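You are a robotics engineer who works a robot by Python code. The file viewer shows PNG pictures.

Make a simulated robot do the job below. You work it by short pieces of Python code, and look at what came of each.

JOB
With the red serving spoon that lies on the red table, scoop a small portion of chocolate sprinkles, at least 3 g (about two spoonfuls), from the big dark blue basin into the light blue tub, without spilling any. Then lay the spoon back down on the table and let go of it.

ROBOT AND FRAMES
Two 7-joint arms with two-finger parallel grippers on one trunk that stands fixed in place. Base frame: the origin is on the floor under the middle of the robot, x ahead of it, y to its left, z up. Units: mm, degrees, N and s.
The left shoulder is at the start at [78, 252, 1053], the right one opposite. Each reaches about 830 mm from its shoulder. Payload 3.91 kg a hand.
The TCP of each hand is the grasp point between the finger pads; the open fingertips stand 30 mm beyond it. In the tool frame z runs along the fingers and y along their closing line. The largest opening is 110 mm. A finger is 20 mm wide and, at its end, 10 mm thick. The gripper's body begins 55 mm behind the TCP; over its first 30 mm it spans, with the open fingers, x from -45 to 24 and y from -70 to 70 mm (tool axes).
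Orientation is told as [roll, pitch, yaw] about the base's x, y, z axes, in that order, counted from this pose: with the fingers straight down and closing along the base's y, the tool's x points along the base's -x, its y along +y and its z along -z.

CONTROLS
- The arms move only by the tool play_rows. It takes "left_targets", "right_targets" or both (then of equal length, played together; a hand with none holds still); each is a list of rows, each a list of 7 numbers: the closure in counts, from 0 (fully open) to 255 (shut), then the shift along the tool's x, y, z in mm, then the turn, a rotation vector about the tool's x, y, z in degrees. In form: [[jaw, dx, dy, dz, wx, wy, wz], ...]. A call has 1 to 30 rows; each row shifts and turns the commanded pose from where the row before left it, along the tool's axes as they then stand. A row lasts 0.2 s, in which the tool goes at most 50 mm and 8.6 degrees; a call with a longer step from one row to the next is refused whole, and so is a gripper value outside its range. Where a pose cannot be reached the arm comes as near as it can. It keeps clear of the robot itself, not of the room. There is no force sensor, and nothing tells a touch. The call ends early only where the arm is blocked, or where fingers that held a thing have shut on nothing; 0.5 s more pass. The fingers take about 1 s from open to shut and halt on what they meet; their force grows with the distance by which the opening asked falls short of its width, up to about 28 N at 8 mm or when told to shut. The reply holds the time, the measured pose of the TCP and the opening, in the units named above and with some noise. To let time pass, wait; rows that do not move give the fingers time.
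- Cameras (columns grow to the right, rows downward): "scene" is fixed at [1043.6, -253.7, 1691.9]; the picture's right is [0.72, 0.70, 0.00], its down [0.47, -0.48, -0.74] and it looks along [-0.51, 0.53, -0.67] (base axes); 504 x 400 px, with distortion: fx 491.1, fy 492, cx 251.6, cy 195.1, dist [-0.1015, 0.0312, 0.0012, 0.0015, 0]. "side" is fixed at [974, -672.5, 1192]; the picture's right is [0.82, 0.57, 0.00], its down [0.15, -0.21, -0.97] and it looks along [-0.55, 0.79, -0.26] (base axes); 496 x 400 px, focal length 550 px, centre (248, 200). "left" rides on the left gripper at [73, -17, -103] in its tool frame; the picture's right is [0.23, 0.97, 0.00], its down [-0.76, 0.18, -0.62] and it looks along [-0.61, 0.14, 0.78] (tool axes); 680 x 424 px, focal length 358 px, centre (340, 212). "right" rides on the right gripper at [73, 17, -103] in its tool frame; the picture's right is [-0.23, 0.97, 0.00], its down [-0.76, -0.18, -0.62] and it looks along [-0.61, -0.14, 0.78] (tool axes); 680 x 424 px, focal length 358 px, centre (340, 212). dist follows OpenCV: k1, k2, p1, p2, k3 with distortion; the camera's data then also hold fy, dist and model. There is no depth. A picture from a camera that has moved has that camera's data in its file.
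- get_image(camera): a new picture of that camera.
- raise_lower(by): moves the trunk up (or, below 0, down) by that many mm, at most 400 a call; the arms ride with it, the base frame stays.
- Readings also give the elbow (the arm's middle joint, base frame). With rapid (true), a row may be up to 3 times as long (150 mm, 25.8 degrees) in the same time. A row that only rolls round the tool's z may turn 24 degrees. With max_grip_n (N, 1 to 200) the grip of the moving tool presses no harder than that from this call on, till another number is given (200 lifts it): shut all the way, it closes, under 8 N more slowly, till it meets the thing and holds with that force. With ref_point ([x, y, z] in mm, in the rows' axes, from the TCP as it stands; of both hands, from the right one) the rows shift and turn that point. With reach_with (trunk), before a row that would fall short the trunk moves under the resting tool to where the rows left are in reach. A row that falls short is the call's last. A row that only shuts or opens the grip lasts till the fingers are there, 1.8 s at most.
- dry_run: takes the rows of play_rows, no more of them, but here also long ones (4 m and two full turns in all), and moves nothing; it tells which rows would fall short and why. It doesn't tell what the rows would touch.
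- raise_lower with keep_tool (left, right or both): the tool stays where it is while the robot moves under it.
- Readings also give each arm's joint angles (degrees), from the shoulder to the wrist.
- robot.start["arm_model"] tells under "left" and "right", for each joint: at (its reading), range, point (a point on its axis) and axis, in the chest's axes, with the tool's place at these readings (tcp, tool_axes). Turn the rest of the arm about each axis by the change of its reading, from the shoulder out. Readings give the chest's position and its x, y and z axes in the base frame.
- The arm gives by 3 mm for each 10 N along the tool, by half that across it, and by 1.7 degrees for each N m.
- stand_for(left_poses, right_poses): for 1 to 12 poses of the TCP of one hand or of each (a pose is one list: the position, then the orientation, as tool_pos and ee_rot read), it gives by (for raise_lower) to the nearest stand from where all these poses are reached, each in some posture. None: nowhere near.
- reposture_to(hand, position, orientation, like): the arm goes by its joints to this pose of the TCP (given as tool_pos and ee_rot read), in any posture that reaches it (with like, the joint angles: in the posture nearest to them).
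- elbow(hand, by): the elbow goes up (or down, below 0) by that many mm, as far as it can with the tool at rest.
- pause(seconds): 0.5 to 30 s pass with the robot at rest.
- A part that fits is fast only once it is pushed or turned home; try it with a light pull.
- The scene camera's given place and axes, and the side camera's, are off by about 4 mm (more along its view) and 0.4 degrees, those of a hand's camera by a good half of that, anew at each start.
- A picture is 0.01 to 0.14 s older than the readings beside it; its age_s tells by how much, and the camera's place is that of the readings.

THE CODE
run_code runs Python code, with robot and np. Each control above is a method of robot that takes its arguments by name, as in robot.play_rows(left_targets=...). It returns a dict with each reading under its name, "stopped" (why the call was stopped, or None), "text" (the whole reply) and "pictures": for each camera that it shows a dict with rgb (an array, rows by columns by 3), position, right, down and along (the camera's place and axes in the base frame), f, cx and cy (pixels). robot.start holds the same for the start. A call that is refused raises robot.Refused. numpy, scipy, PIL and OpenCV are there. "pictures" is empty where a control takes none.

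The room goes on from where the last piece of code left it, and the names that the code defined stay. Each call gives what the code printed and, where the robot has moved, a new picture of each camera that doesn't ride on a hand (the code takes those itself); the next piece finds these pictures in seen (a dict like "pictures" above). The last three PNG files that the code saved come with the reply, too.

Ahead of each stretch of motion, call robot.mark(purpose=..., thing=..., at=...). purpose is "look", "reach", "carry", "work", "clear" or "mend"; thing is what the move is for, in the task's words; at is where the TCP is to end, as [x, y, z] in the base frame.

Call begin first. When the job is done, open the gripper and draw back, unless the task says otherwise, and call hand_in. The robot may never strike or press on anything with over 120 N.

Request:
begin()

```text
The code runs in /workdir/runs/start0.
time_s: 0.0
left_tool_pos: [366.1, 472.6, 1011.6]
left_ee_rot: [0.0, 0.0, -0.1]
left_opening: 110.0
left_joint angles: [50.2, 105.6, -1.2, 115.6, 110.9, -98.2, 24.6]
left_elbow: [79.5, 573.9, 1146.6]
right_tool_pos: [545.2, -371.2, 996.2]
right_ee_rot: [-0.1, -0.1, -0.1]
right_opening: 110.1
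right_joint angles: [126.4, 55.0, -72.0, 88.6, -88.3, 111.0, -145.6]
right_elbow: [293.2, -508.1, 1077.1]
trunk travel left (down, up): [-315.0, 199.0]
chest position: [61.0, 0.5, 1063.7]
chest axes: [[0.8407, 0.0003, -0.5415], [-0.0004, 1.0, 0.0], [0.5415, 0.0002, 0.8407]]
at 0 s; pictures: scene, side
```

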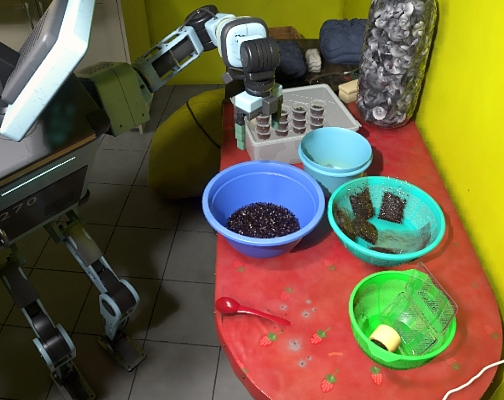

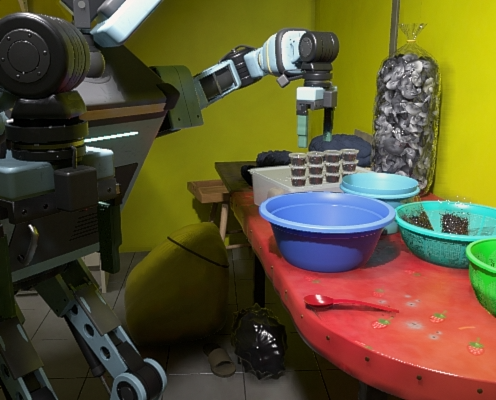

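```python
import cv2, json
from PIL import Image
print(robot.start.keys())
print(robot.start['arm_model'])
P={}
for c in ['scene','side','left','right']:
    r=robot.get_image(camera=c)
    P[c]=r['pictures'][c]
    print(c,{k:v for k,v in P[c].items() if k!='rgb'})
def save(p,name,s=2,box=None):
    im=p['rgb'] if isinstance(p,dict) else p
    if box: im=im[box[1]:box[3],box[0]:box[2]]
    im=cv2.resize(np.asarray(im,dtype=np.uint8),None,fx=s,fy=s,interpolation=cv2.INTER_CUBIC)
    Image.fromarray(im).save(name)
save(P['scene'],'a.png',3)
save(P['side'],'b.png',3)
save(P['right'],'c.png',2)
```

```text
dict_keys(['stopped', 'text', 'time_s', 'left_tool_pos', 'left_ee_rot', 'left_opening', 'left_joint angles', 'left_elbow', 'right_tool_pos', 'right_ee_rot', 'right_opening', 'right_joint angles', 'right_elbow', 'trunk travel left (down, up)', 'chest position', 'chest axes', 'pictures', 'arm_model'])
{'left': {'at': [50.24, 105.62, -1.16, 115.6, 110.9, -98.2, 24.57], 'range': [[-66.0, 170.0], [-23.0, 147.0], [-147.0, 147.0], [2.0, 144.0], [-164.0, 164.0], [-115.0, 115.0], [-172.0, 172.0]], 'point': [[20.0, 182.0, 0.0], [20.0, 252.0, 0.0], [-0.7, 348.2, 17.2], [-29.2, 572.7, 80.0], [40.5, 558.4, 154.2], [182.4, 472.5, 281.0], [212.2, 472.5, 234.8]], 'axis': [[0.0, -1.0, 0.0], [0.6396, 0.0, 0.7687], [0.2069, -0.9631, -0.1722], [0.7272, 0.2691, -0.6315], [-0.6796, 0.4112, -0.6074], [-0.3493, -0.9096, -0.225], [-0.5415, 0.0, 0.8407]], 'slides': [False, False, False, False, False, False, False], 'tcp': [285.3, 472.5, 121.3], 'tool_axes': [[-0.8407, -0.0004, -0.5415], [-0.0004, 1.0, -0.0002], [0.5415, 0.0, -0.8407]]}, 'right': {'at': [126.42, 55.01, -72.05, 88.62, -88.26, 110.96, -145.64], 'range': [[-66.0, 170.0], [-23.0, 147.0], [-147.0, 147.0], [2.0, 144.0], [-164.0, 164.0],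 [-115.0, 115.0], [-172.0, 172.0]], 'point': [[20.0, -182.0, 0.0], [20.0, -252.0, 0.0], [66.1, -333.8, 34.0], [186.9, -508.3, 134.6], [245.1, -481.6, 215.0], [340.2, -371.8, 365.1], [370.0, -371.7, 318.9]], 'axis': [[0.0, -1.0, 0.0], [0.5937, 0.0, -0.8047], [0.4614, -0.8192, 0.3405], [-0.768, -0.1768, 0.6155], [0.455, 0.5257, 0.7188], [-0.4738, 0.8264, -0.3044], [0.5414, 0.0006, -0.8408]], 'slides': [False, False, False, False, False, False, False], 'tcp': [443.1, -371.6, 205.4], 'tool_axes': [[-0.8408, 0.0015, -0.5414], [0.0009, 1.0, 0.0013], [0.5414, 0.0006, -0.8408]]}}
scene {'position': array([1043.6, -253.7, 1691.9]), 'right': array([0.7169, 0.6972, 0.    ]), 'down': array([ 0.4704, -0.4837, -0.7381]), 'along': array([-0.5146,  0.5291, -0.6747]), 'f': 491.1, 'cx': 251.6, 'cy': 195.1, 'fy': 492.0, 'dist': array([-0.1015,  0.0312,  0.0012,  0.0015,  0.    ]), 'model': 'radial', 'age_s': 0.061}
side {'position': array([ 974. , -672.5, 1192. ]), 'right': array([0.8195, 0.573 , 0.    ]), 'down': array([ 0.1467, -0.2098, -0.9667]), 'along': array([-0.5539,  0.7922, -0.256 ]), 'f': 549.5, 'cx': 248.0, 'cy': 200.0, 'age_s': 0.053}
left {'position': array([ 293.7,  455.2, 1115.3]), 'right': array([-0.23  ,  0.9732,  0.0011]), 'down': array([0.7608, 0.1791, 0.6237]), 'along': array([ 0.6068,  0.1443, -0.7816]), 'f': 358.3, 'cx': 340.0, 'cy': 212.0, 'age_s': 0.049}
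right {'position': array([ 472.1, -355.8, 1099.5]), 'right': array([0.2286, 0.9735, 0.0011]), 'down': array([ 0.7616, -0.1795,  0.6227]), 'along': array([ 0.6064, -0.1415, -0.7824]), 'f': 358.3, 'cx': 340.0, 'cy': 212.0, 'age_s': 0.024}
at 0 s; pictures: a.png, b.png, c.png
```

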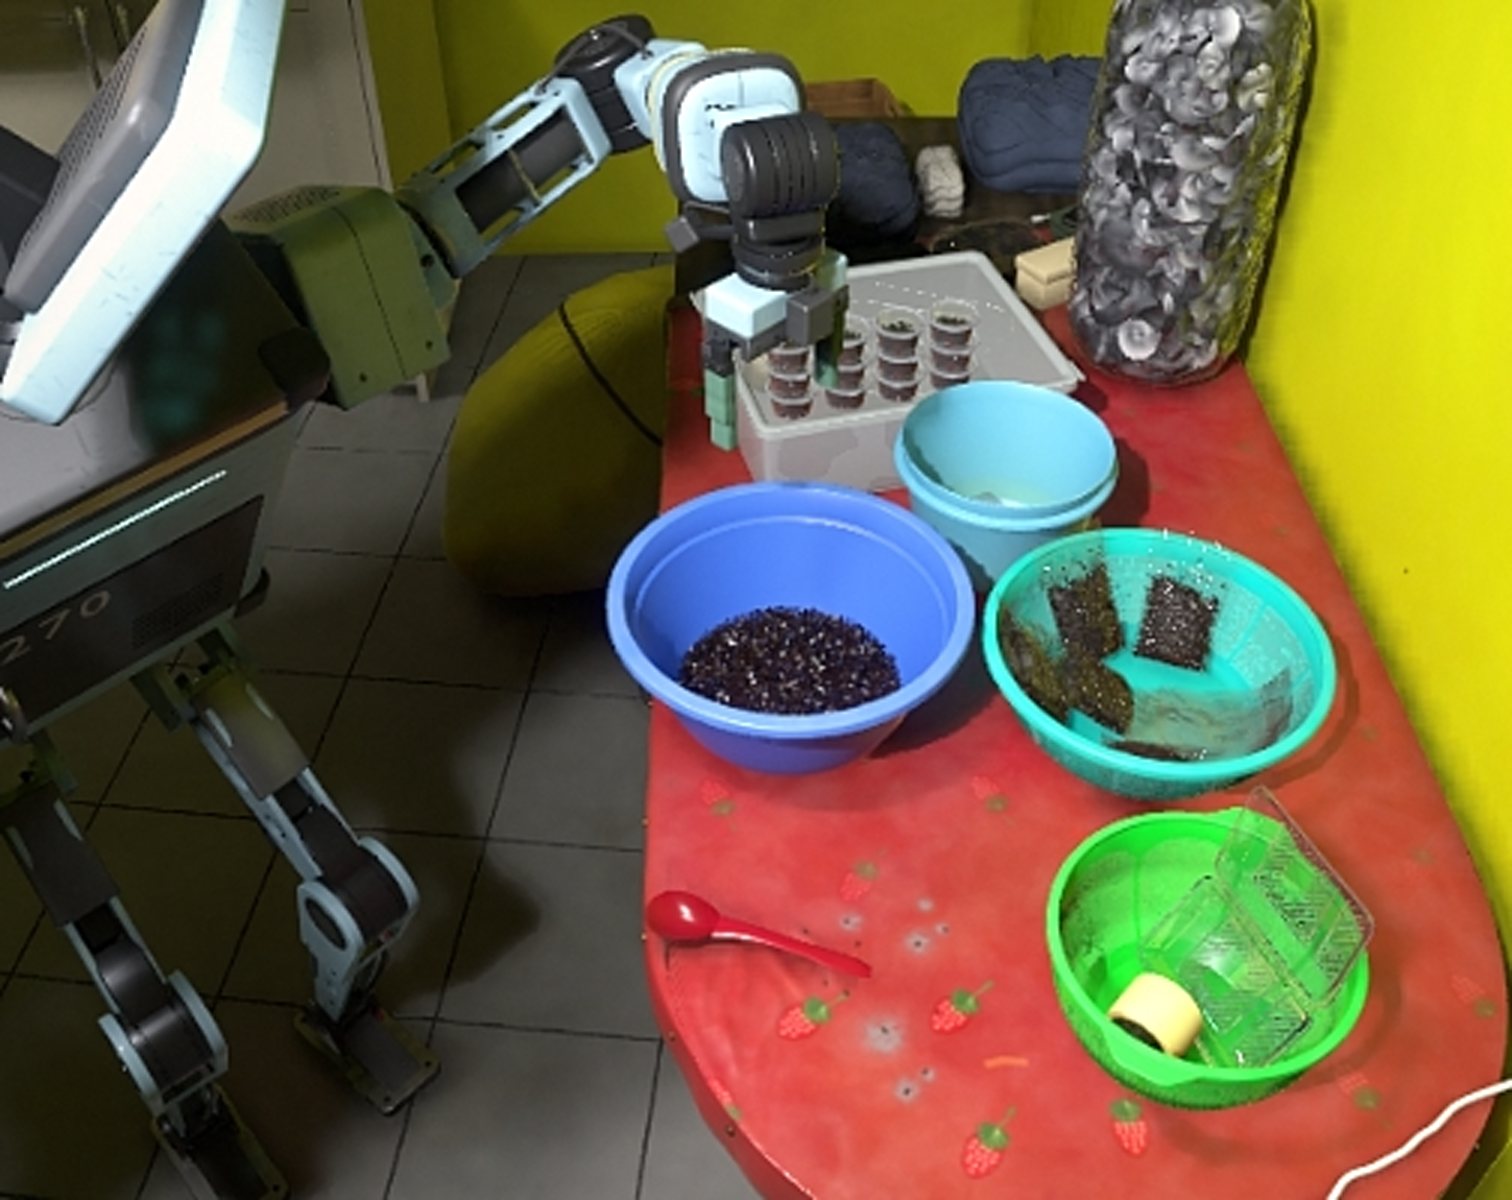

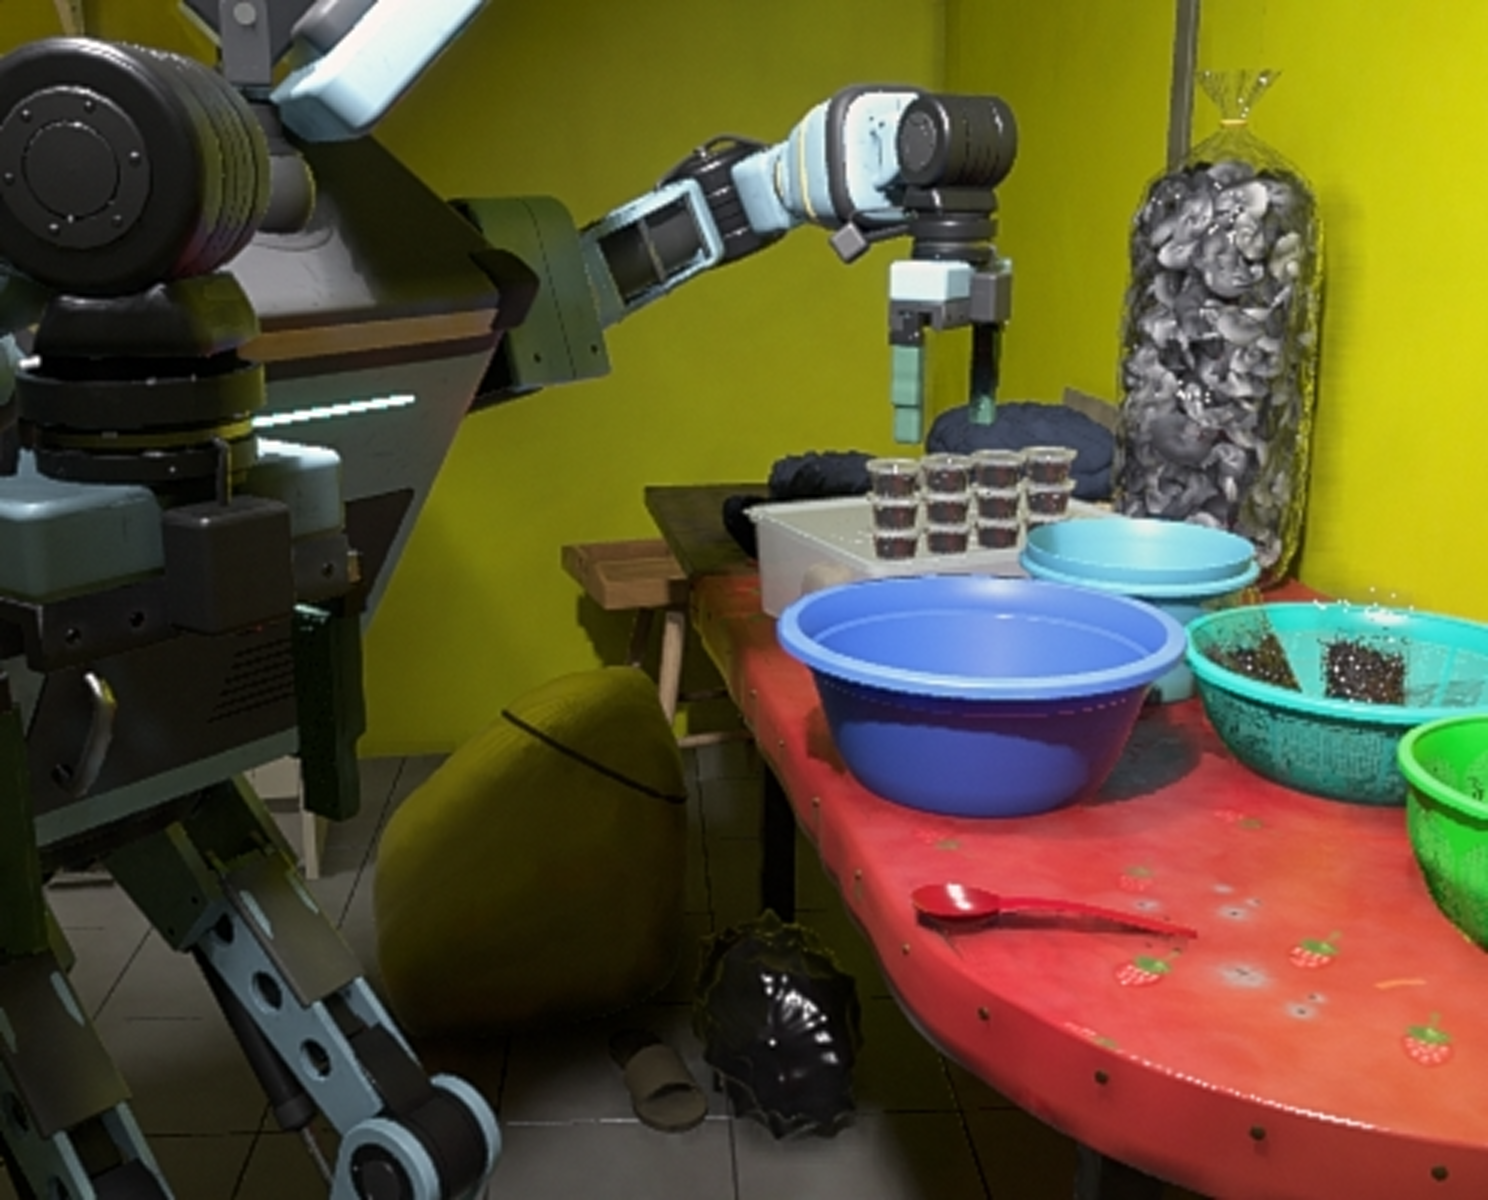

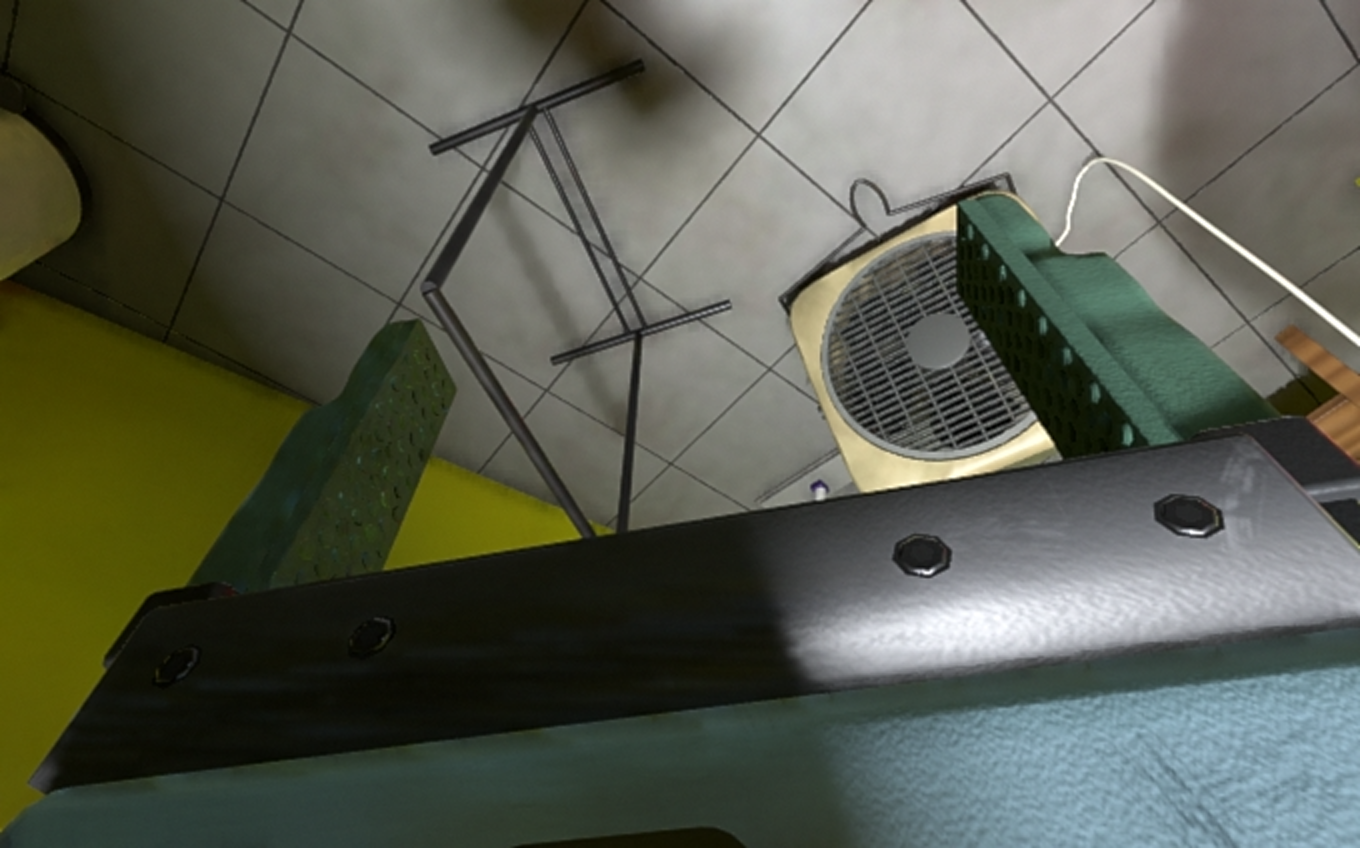

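```python
from scipy.spatial.transform import Rotation as Rot
from scipy.optimize import least_squares
def ray(p,u,v):
    fx=p['f']; fy=p.get('fy',fx)
    if 'dist' in p:
        K=np.array([[fx,0,p['cx']],[0,fy,p['cy']],[0,0,1]])
        x,y=cv2.undistortPoints(np.array([[[u,v]]],float),K,np.array(p['dist']))[0,0]
    else: x,y=(u-p['cx'])/fx,(v-p['cy'])/fy
    d=np.array(p['right'])*x+np.array(p['down'])*y+np.array(p['along'])
    return np.array(p['position'],float),d/np.linalg.norm(d)
def proj(p,X):
    X=np.atleast_2d(np.array(X,float))-p['position']
    c=np.stack([X@p['right'],X@p['down'],X@p['along']],1)
    fx=p['f']; fy=p.get('fy',fx)
    K=np.array([[fx,0,p['cx']],[0,fy,p['cy']],[0,0,1]])
    uv,_=cv2.projectPoints(c,np.zeros(3),np.zeros(3),K,np.array(p.get('dist',np.zeros(5)),float))
    return uv[:,0]
def tri(*obs):
    A=np.zeros((3,3));b=np.zeros(3);R=[]
    for p,u,v in obs:
        o,d=ray(p,u,v);M=np.eye(3)-np.outer(d,d);A+=M;b+=M@o;R.append((o,M))
    X=np.linalg.solve(A,b)
    return X,[round(float(np.linalg.norm(M@(X-o))),1) for o,M in R]
def onz(p,u,v,z):
    o,d=ray(p,u,v);return o+d*(z-o[2])/d[2]
def avg(c,n=12):
    L=[robot.get_image(camera=c)['pictures'][c] for i in range(n)]
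    p=dict(L[-1]);p['rgb']=np.mean([l['rgb'].astype(float) for l in L],0).round().astype(np.uint8);return p
S0=avg('scene');D0=avg('side');L0=avg('left',4)
save(S0,'a.png',10,(205,280,345,380))
save(D0,'b.png',10,(295,270,455,350))
save(L0,'c.png',2)
```

```text
at 0 s; pictures: a.png, b.png, c.png
```

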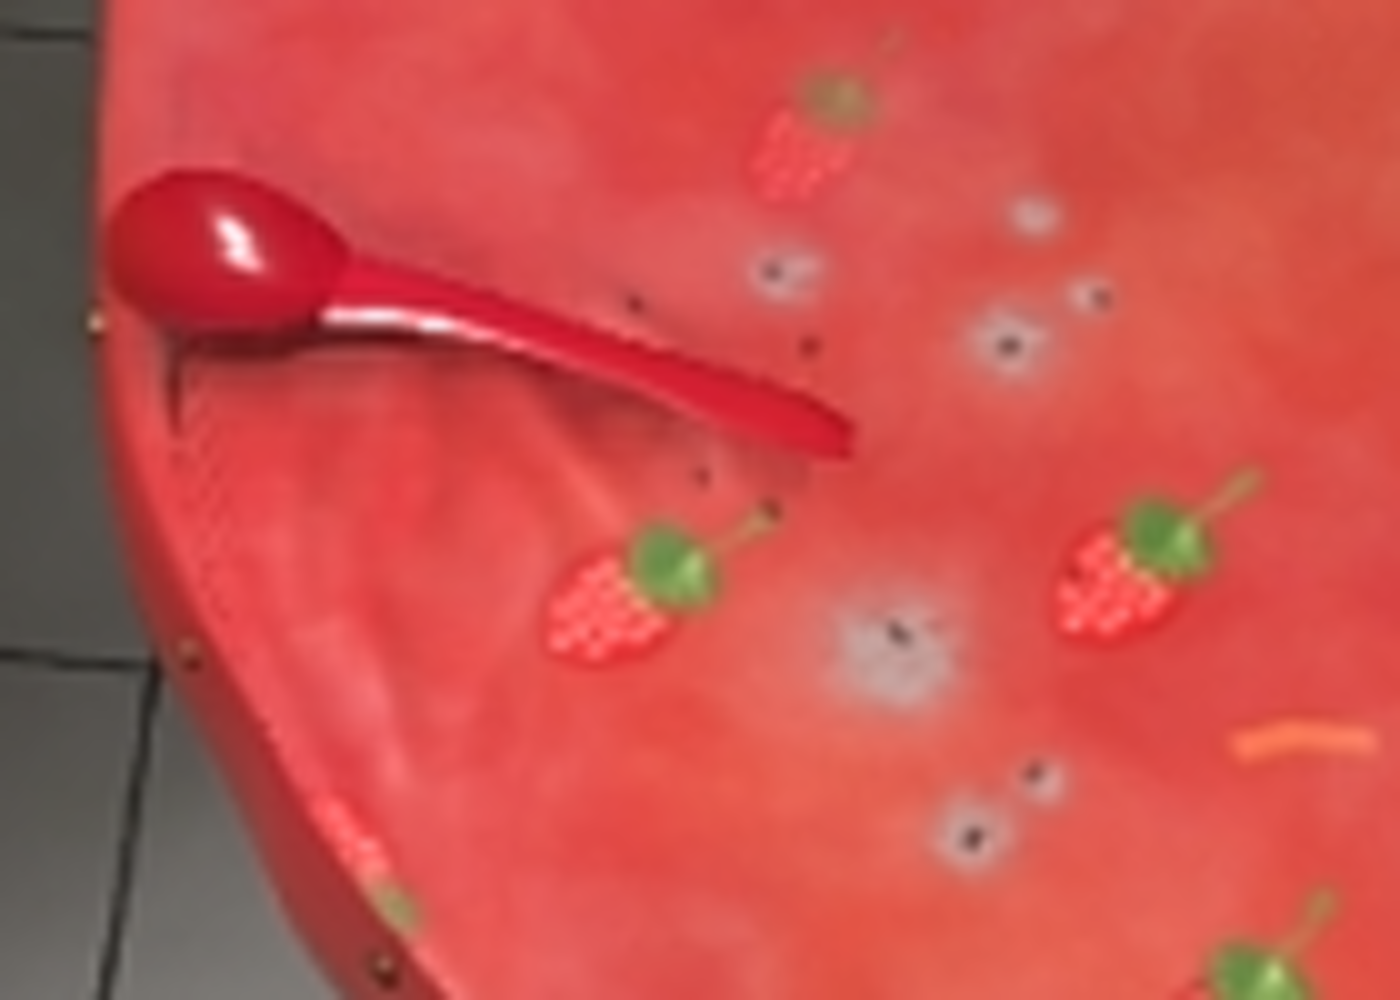

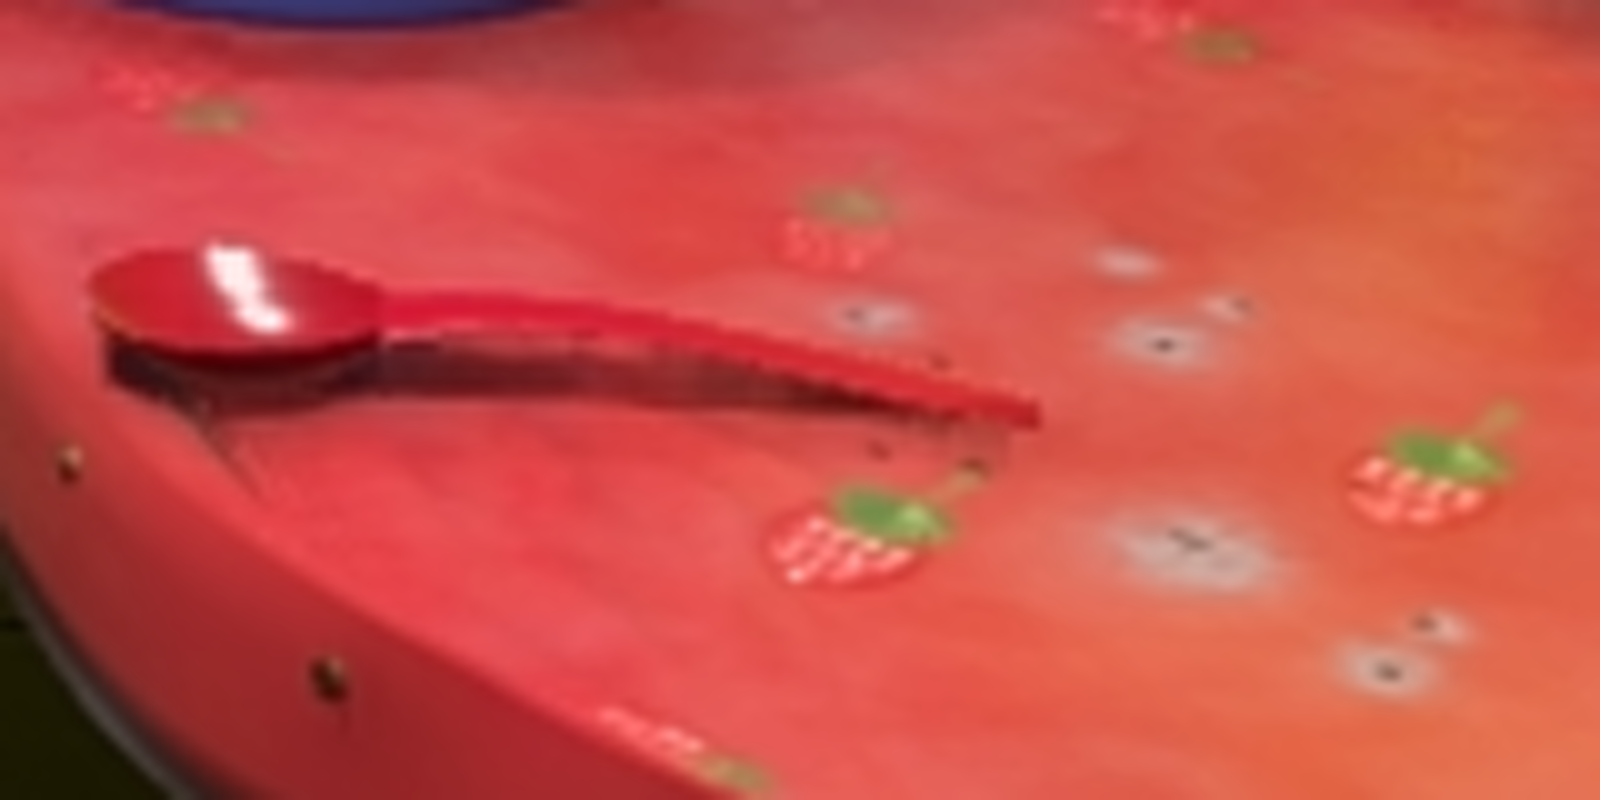

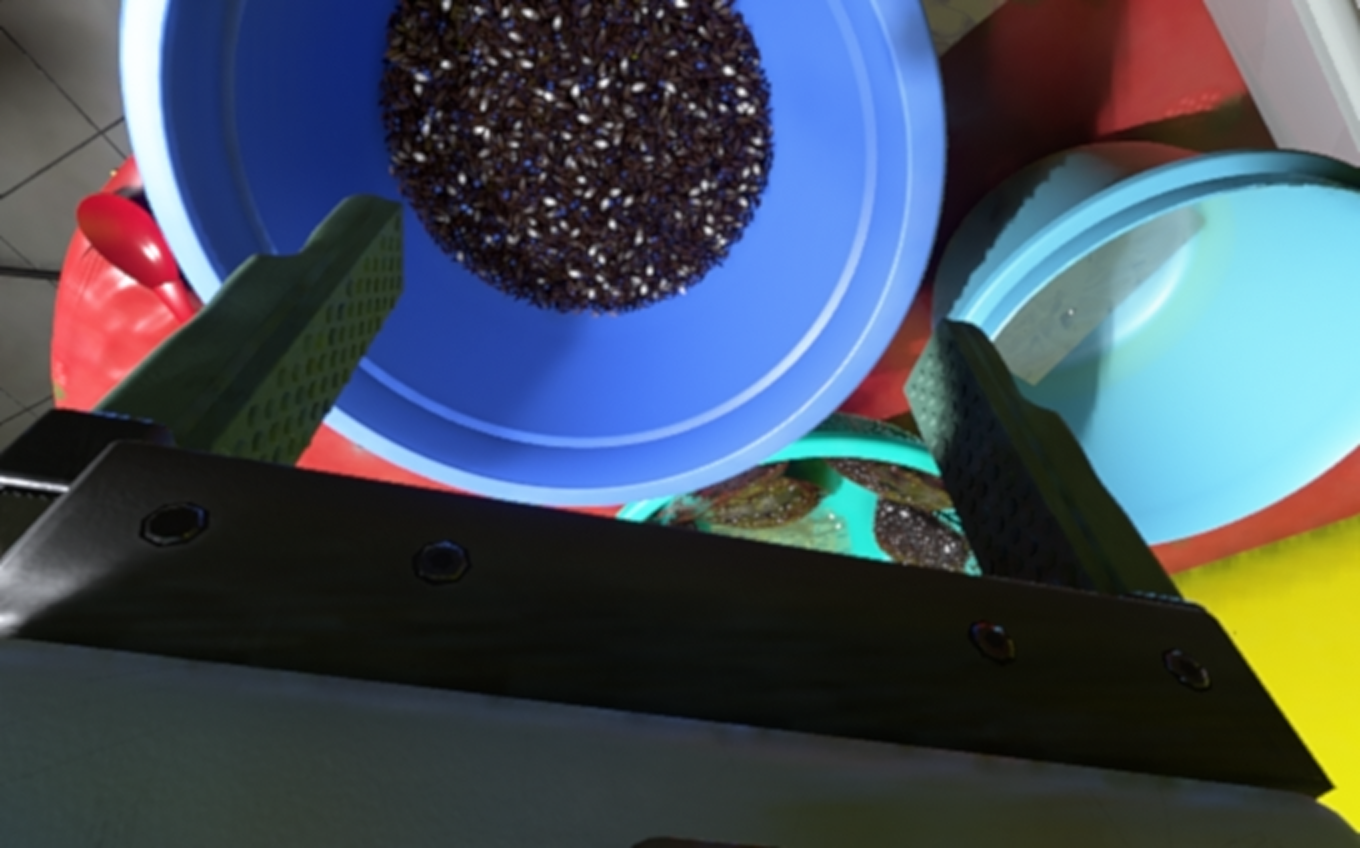

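```python
def sc(X,Y): return (S0,205+(X+.5)/10-.5,280+(Y+.5)/10-.5)
def sd(X,Y): return (D0,295+(X+.5)/10-.5,270+(Y+.5)/10-.5)
pairs={'d1':((772,271),(855,316)),'d2':((1009,345),(1163,344)),'d3':((897,633),(1188,541)),'d4':((973,837),(1388,671)),'d5':((1034,773),(1425,624)),'d6':((769,511),(973,467)),'d7':((702,474),(878,449)),'d8':((809,347),(938,359)),'nail':((383,968),(328,679)),'nail2':((190,655),(68,463)),
'hend':((853,440),(1040,413)),'neck':((345,282),(382,311)),'tip':((105,240),(90,292))}
for k,(a,b) in pairs.items():
    X,e=tri(sc(*a),sd(*b));print(k,X.round(1),e)
save(S0,'a.png',7,(195,115,395,270))
save(D0,'b.png',8,(250,160,440,285))
```

```text
d1 [626.8 272.6 731.3] [2.6, 2.6]
d2 [679.4 295.7 730.8] [2.7, 2.7]
d3 [709.5 221.1 730.3] [2.7, 2.7]
d4 [752.9 195.2 730. ] [3.0, 3.0]
d5 [752.8 216.1 729.6] [2.8, 2.8]
d6 [669.  223.9 731.7] [2.9, 2.9]
d7 [652.1 220.4 732. ] [2.6, 2.6]
d8 [647.2 262.6 731.9] [2.5, 2.5]
nail [651.7  75.4 737.5] [37.7, 37.7]
nail2 [583.1  94.8 750.2] [30.0, 30.0]
hend [671.2 250.5 732.5] [2.4, 2.4]
neck [564.7 194.  745.9] [2.8, 2.8]
tip [520.  161.3 750.5] [2.2, 2.2]
at 0 s; pictures: a.png, b.png
```

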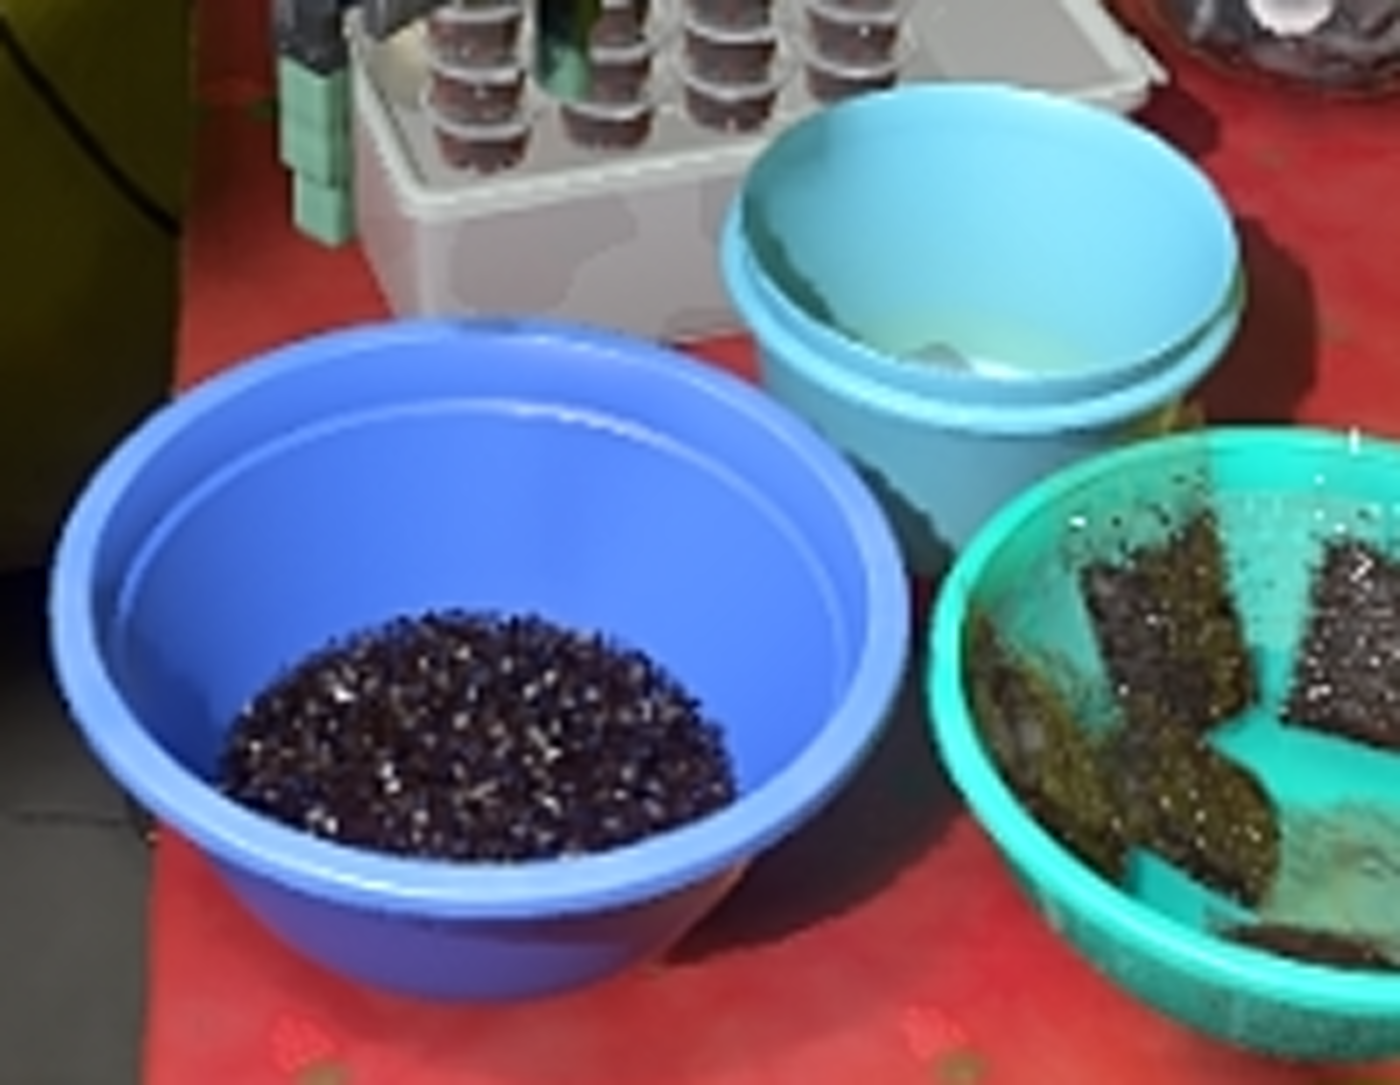

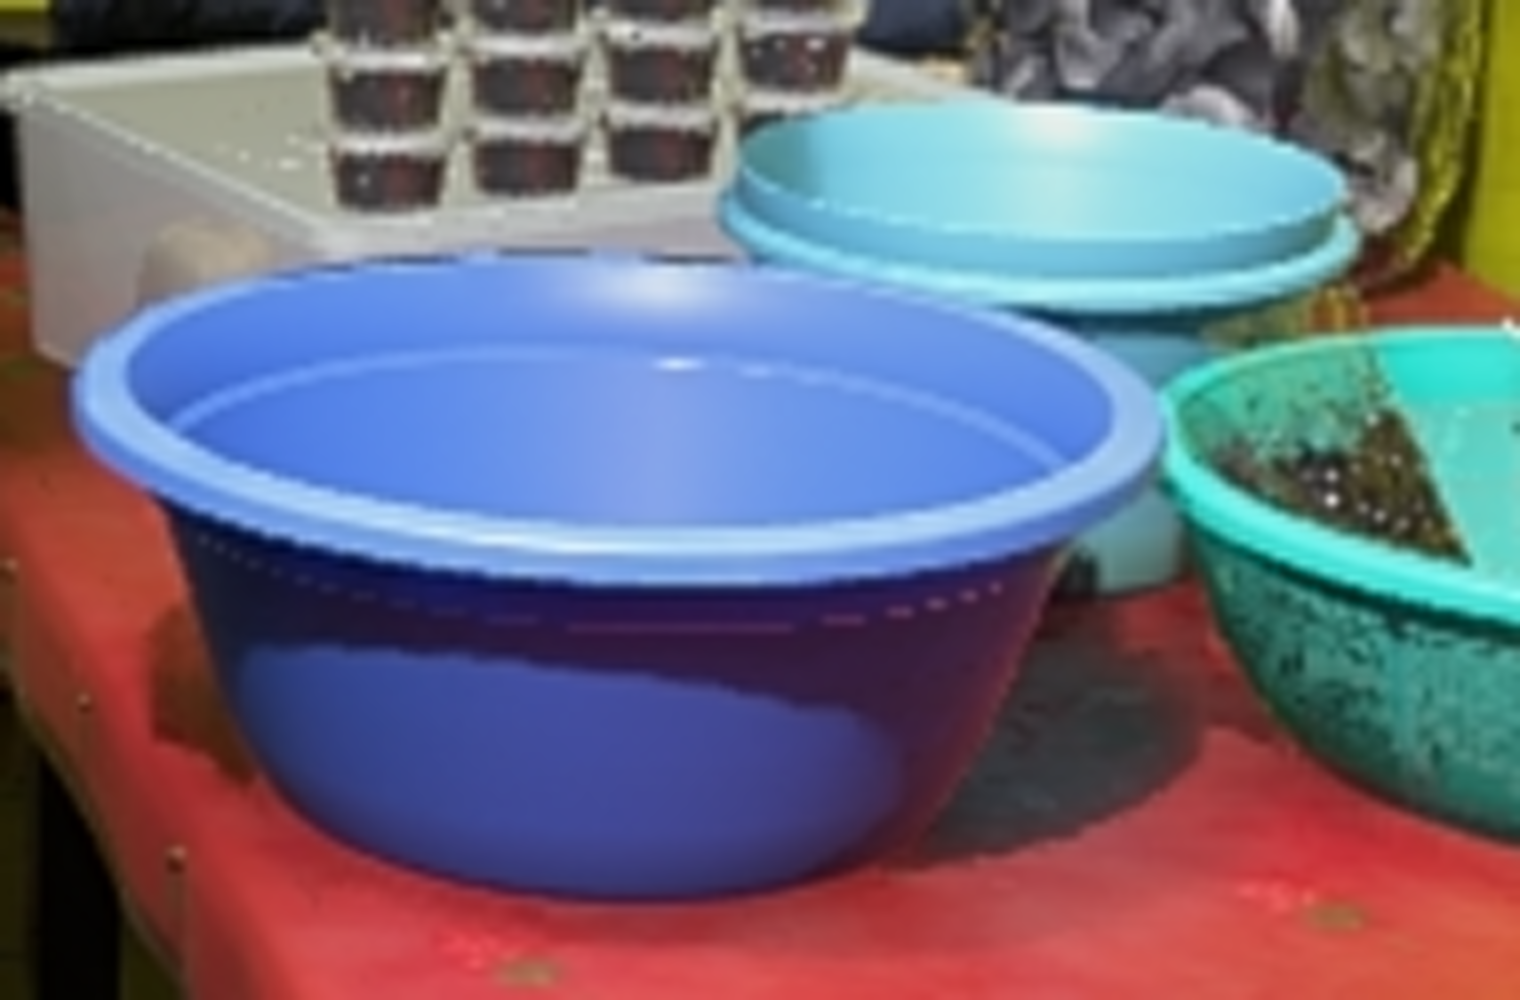

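```python
def pts(p,x0,y0,s,L): return [(p,x0+(X+.5)/s-.5,y0+(Y+.5)/s-.5) for X,Y in L]
def fitcirc(obs,x0,fixc=None):
    def res(q):
        if fixc is not None: q=np.r_[fixc,q[2:]]
        out=[]
        th=np.linspace(0,2*np.pi,1440)
        C=np.c_[q[0]+q[3]*np.cos(th),q[1]+q[3]*np.sin(th),np.full_like(th,q[2])]
        for p,u,v in obs:
            X=onz(p,u,v,q[2]); d=X[:2]-q[:2]; n=np.linalg.norm(d)
            a=proj(p,[np.r_[q[:2]+d/n*q[3],q[2]],np.r_[q[:2]+d/n*q[3]+np.array([-d[1],d[0]])/n,q[2]]])
            t=a[1]-a[0];t/=np.linalg.norm(t);e=np.array([u,v])-a[0]
            out.append(t[0]*e[1]-t[1]*e[0])
        return out
    r=least_squares(res,x0);return r.x.round(1),np.round(r.fun,1)
basin_in=pts(S0,195,115,7,[(92,600),(130,490),(250,385),(480,335),(700,395),(830,505),(868,610),(820,730),(690,825),(480,862),(280,825),(140,720)])+pts(D0,250,160,8,[(128,385),(200,330),(400,277),(620,265),(850,290),(1040,345),(1112,415),(1040,478),(850,517),(620,524),(400,503),(200,445)])+pts(L0,0,0,2,[(160,50),(175,180),(215,270),(400,440),(580,488),(750,445),(860,330),(908,180),(900,50)])
print('basin',fitcirc(basin_in,[480,380,860,150]))
tub=pts(S0,195,115,7,[(742,205),(790,135),(880,95),(980,84),(1100,110),(1200,180),(1238,260),(1190,330),(1100,367),(1000,377),(880,352),(780,280)])+pts(D0,250,160,8,[(740,160),(820,115),(1000,102),(1200,122),(1310,158),(1345,195),(1280,226),(1100,238),(900,222),(790,198)])+pts(L0,0,0,2,[(995,335),(1080,255),(1170,205),(1270,186),(1350,188),(1350,450),(1250,512),(1160,543)])
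print('tub',fitcirc(tub,[480,600,880,100]))
spr=pts(S0,195,115,7,[(222,765),(250,705),(330,645),(460,615),(600,638),(690,700),(735,780)])+pts(L0,0,0,2,[(390,20),(383,100),(398,185),(450,252),(520,295),(600,312),(680,292),(740,235),(770,150),(760,65),(735,10)])
print('spr',fitcirc(spr,[480,380,760,100]))
```

```text
basin (array([418.9, 431.6, 846.2, 140. ]), array([ 0.9, -1.3, -1.7, -1.9, -3.2, -2.2,  0.5,  1.8,  2.8,  2.8,  3.1,
        2. , -1.1, -0.8,  0.9,  1.8,  1.8,  1.9,  1.6, -1.5, -2.3, -2.4,
       -2.5, -3. , -0.2,  0.1, -0.3, -2. ,  0.2,  0.6, -2.2, -0.9,  2.8]))
tub (array([430.5, 717. , 857.6,  99.3]), array([-0.5, -2.1, -1.9, -1.2, -1. , -0.9,  1.5,  1.5,  1.1,  1.3,  1. ,
       -0.6, -0.8,  1.7,  2.3,  2.3,  1.8,  1.8, -1. , -1.8, -2. , -2.1,
       -1.2, -0.3,  1.6, -0.4,  1.3, -0.6, -1.3, -0.7]))
spr (array([422.4, 430.5, 727.8, 101.1]), array([ 0.3,  0.6,  0.2, -0.2, -0.3, -0.8, -0.7,  1.1, -1.7,  1.3, -0.3,
       -1.3,  0.1,  1.2,  0.6,  0.4, -0.5, -0.5]))
at 0 s; pictures: none, as the robot has not moved
```

```python
R0=np.diag([-1.,1,-1])
def Rof(rpy): return Rot.from_euler('xyz',rpy,degrees=True).as_matrix()@R0
def rpyof(R): return Rot.from_matrix(R@R0.T).as_euler('xyz',degrees=True)
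def overlay(p,name,s,box,X=None,lines=None,col=(255,0,255)):
    if box is None: box=(0,0,p['rgb'].shape[1],p['rgb'].shape[0])
    im=p['rgb'][box[1]:box[3],box[0]:box[2]]
    im=cv2.resize(np.asarray(im,dtype=np.uint8),None,fx=s,fy=s,interpolation=cv2.INTER_CUBIC)
    f=lambda X:((proj(p,X)-box[:2]+.5)*s-.5)
    if X is not None:
        for u in f(X): cv2.circle(im,tuple(int(round(a)) for a in u),3,col,-1)
    for L in (lines or []):
        cv2.polylines(im,[np.round(f(L)).astype(np.int32)],False,col,1,cv2.LINE_AA)
    Image.fromarray(im).save(name)
def tips(pos,rpy,op=110):
    R=Rof(rpy);return np.array([np.array(pos)+R@np.array([x,s*(op/2+y),30]) for s in(-1,1) for y in(0,10) for x in(-10,10)])
st=robot.start
TL=tips(st['left_tool_pos'],st['left_ee_rot']);TR=tips(st['right_tool_pos'],st['right_ee_rot'])
overlay(S0,'a.png',14,(220,85,300,160),TL)
overlay(D0,'b.png',14,(280,85,350,160),TL)
overlay(L0,'c.png',2,None,TL)
print(TL)
```

```text
[[376.00399171 417.58263049 981.6       ]
 [356.00402217 417.61753705 981.6       ]
 [375.98653843 407.58264572 981.6       ]
 [355.98656889 407.61755228 981.6       ]
 [376.19597783 527.58246295 981.6       ]
 [356.19600829 527.61736951 981.6       ]
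 [376.21343111 537.58244772 981.6       ]
 [356.21346157 537.61735428 981.6       ]]
at 0 s; pictures: a.png, b.png, c.png
```

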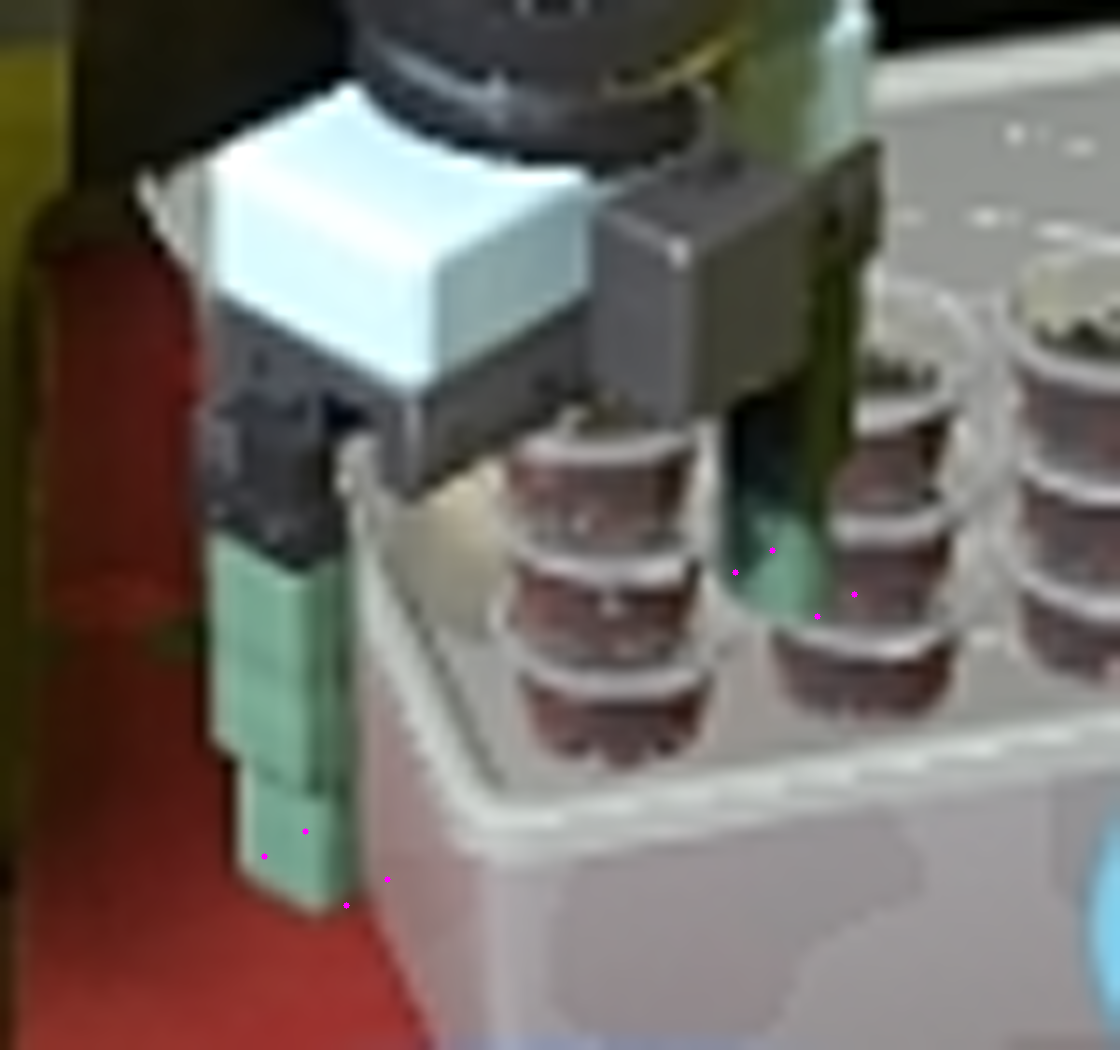

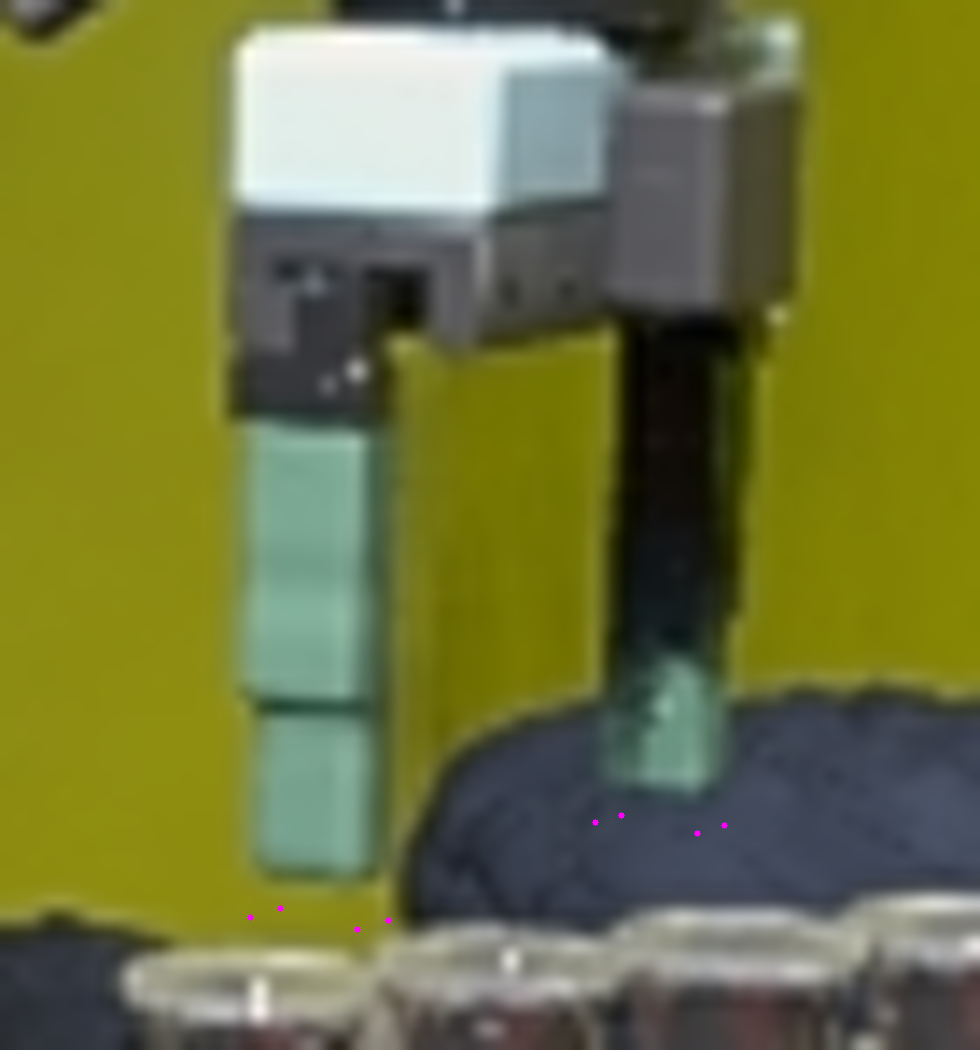

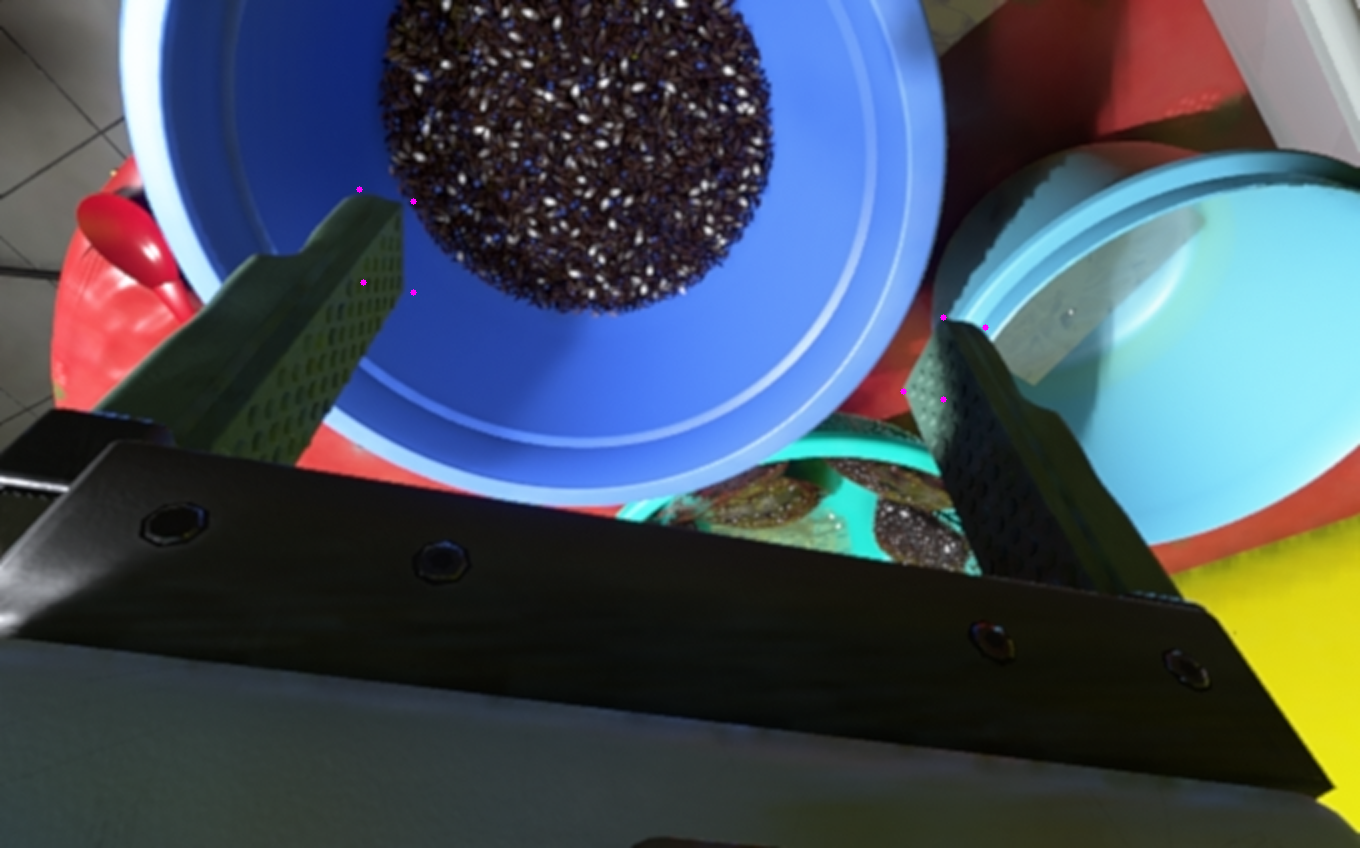

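```python
overlay(D0,'a.png',8,(0,180,140,340),TR)
save(L0,'b.png',10,(20,70,130,180))
save(L0,'c.png',5,(180,0,400,170))
```

```text
at 0 s; pictures: a.png, b.png, c.png
```

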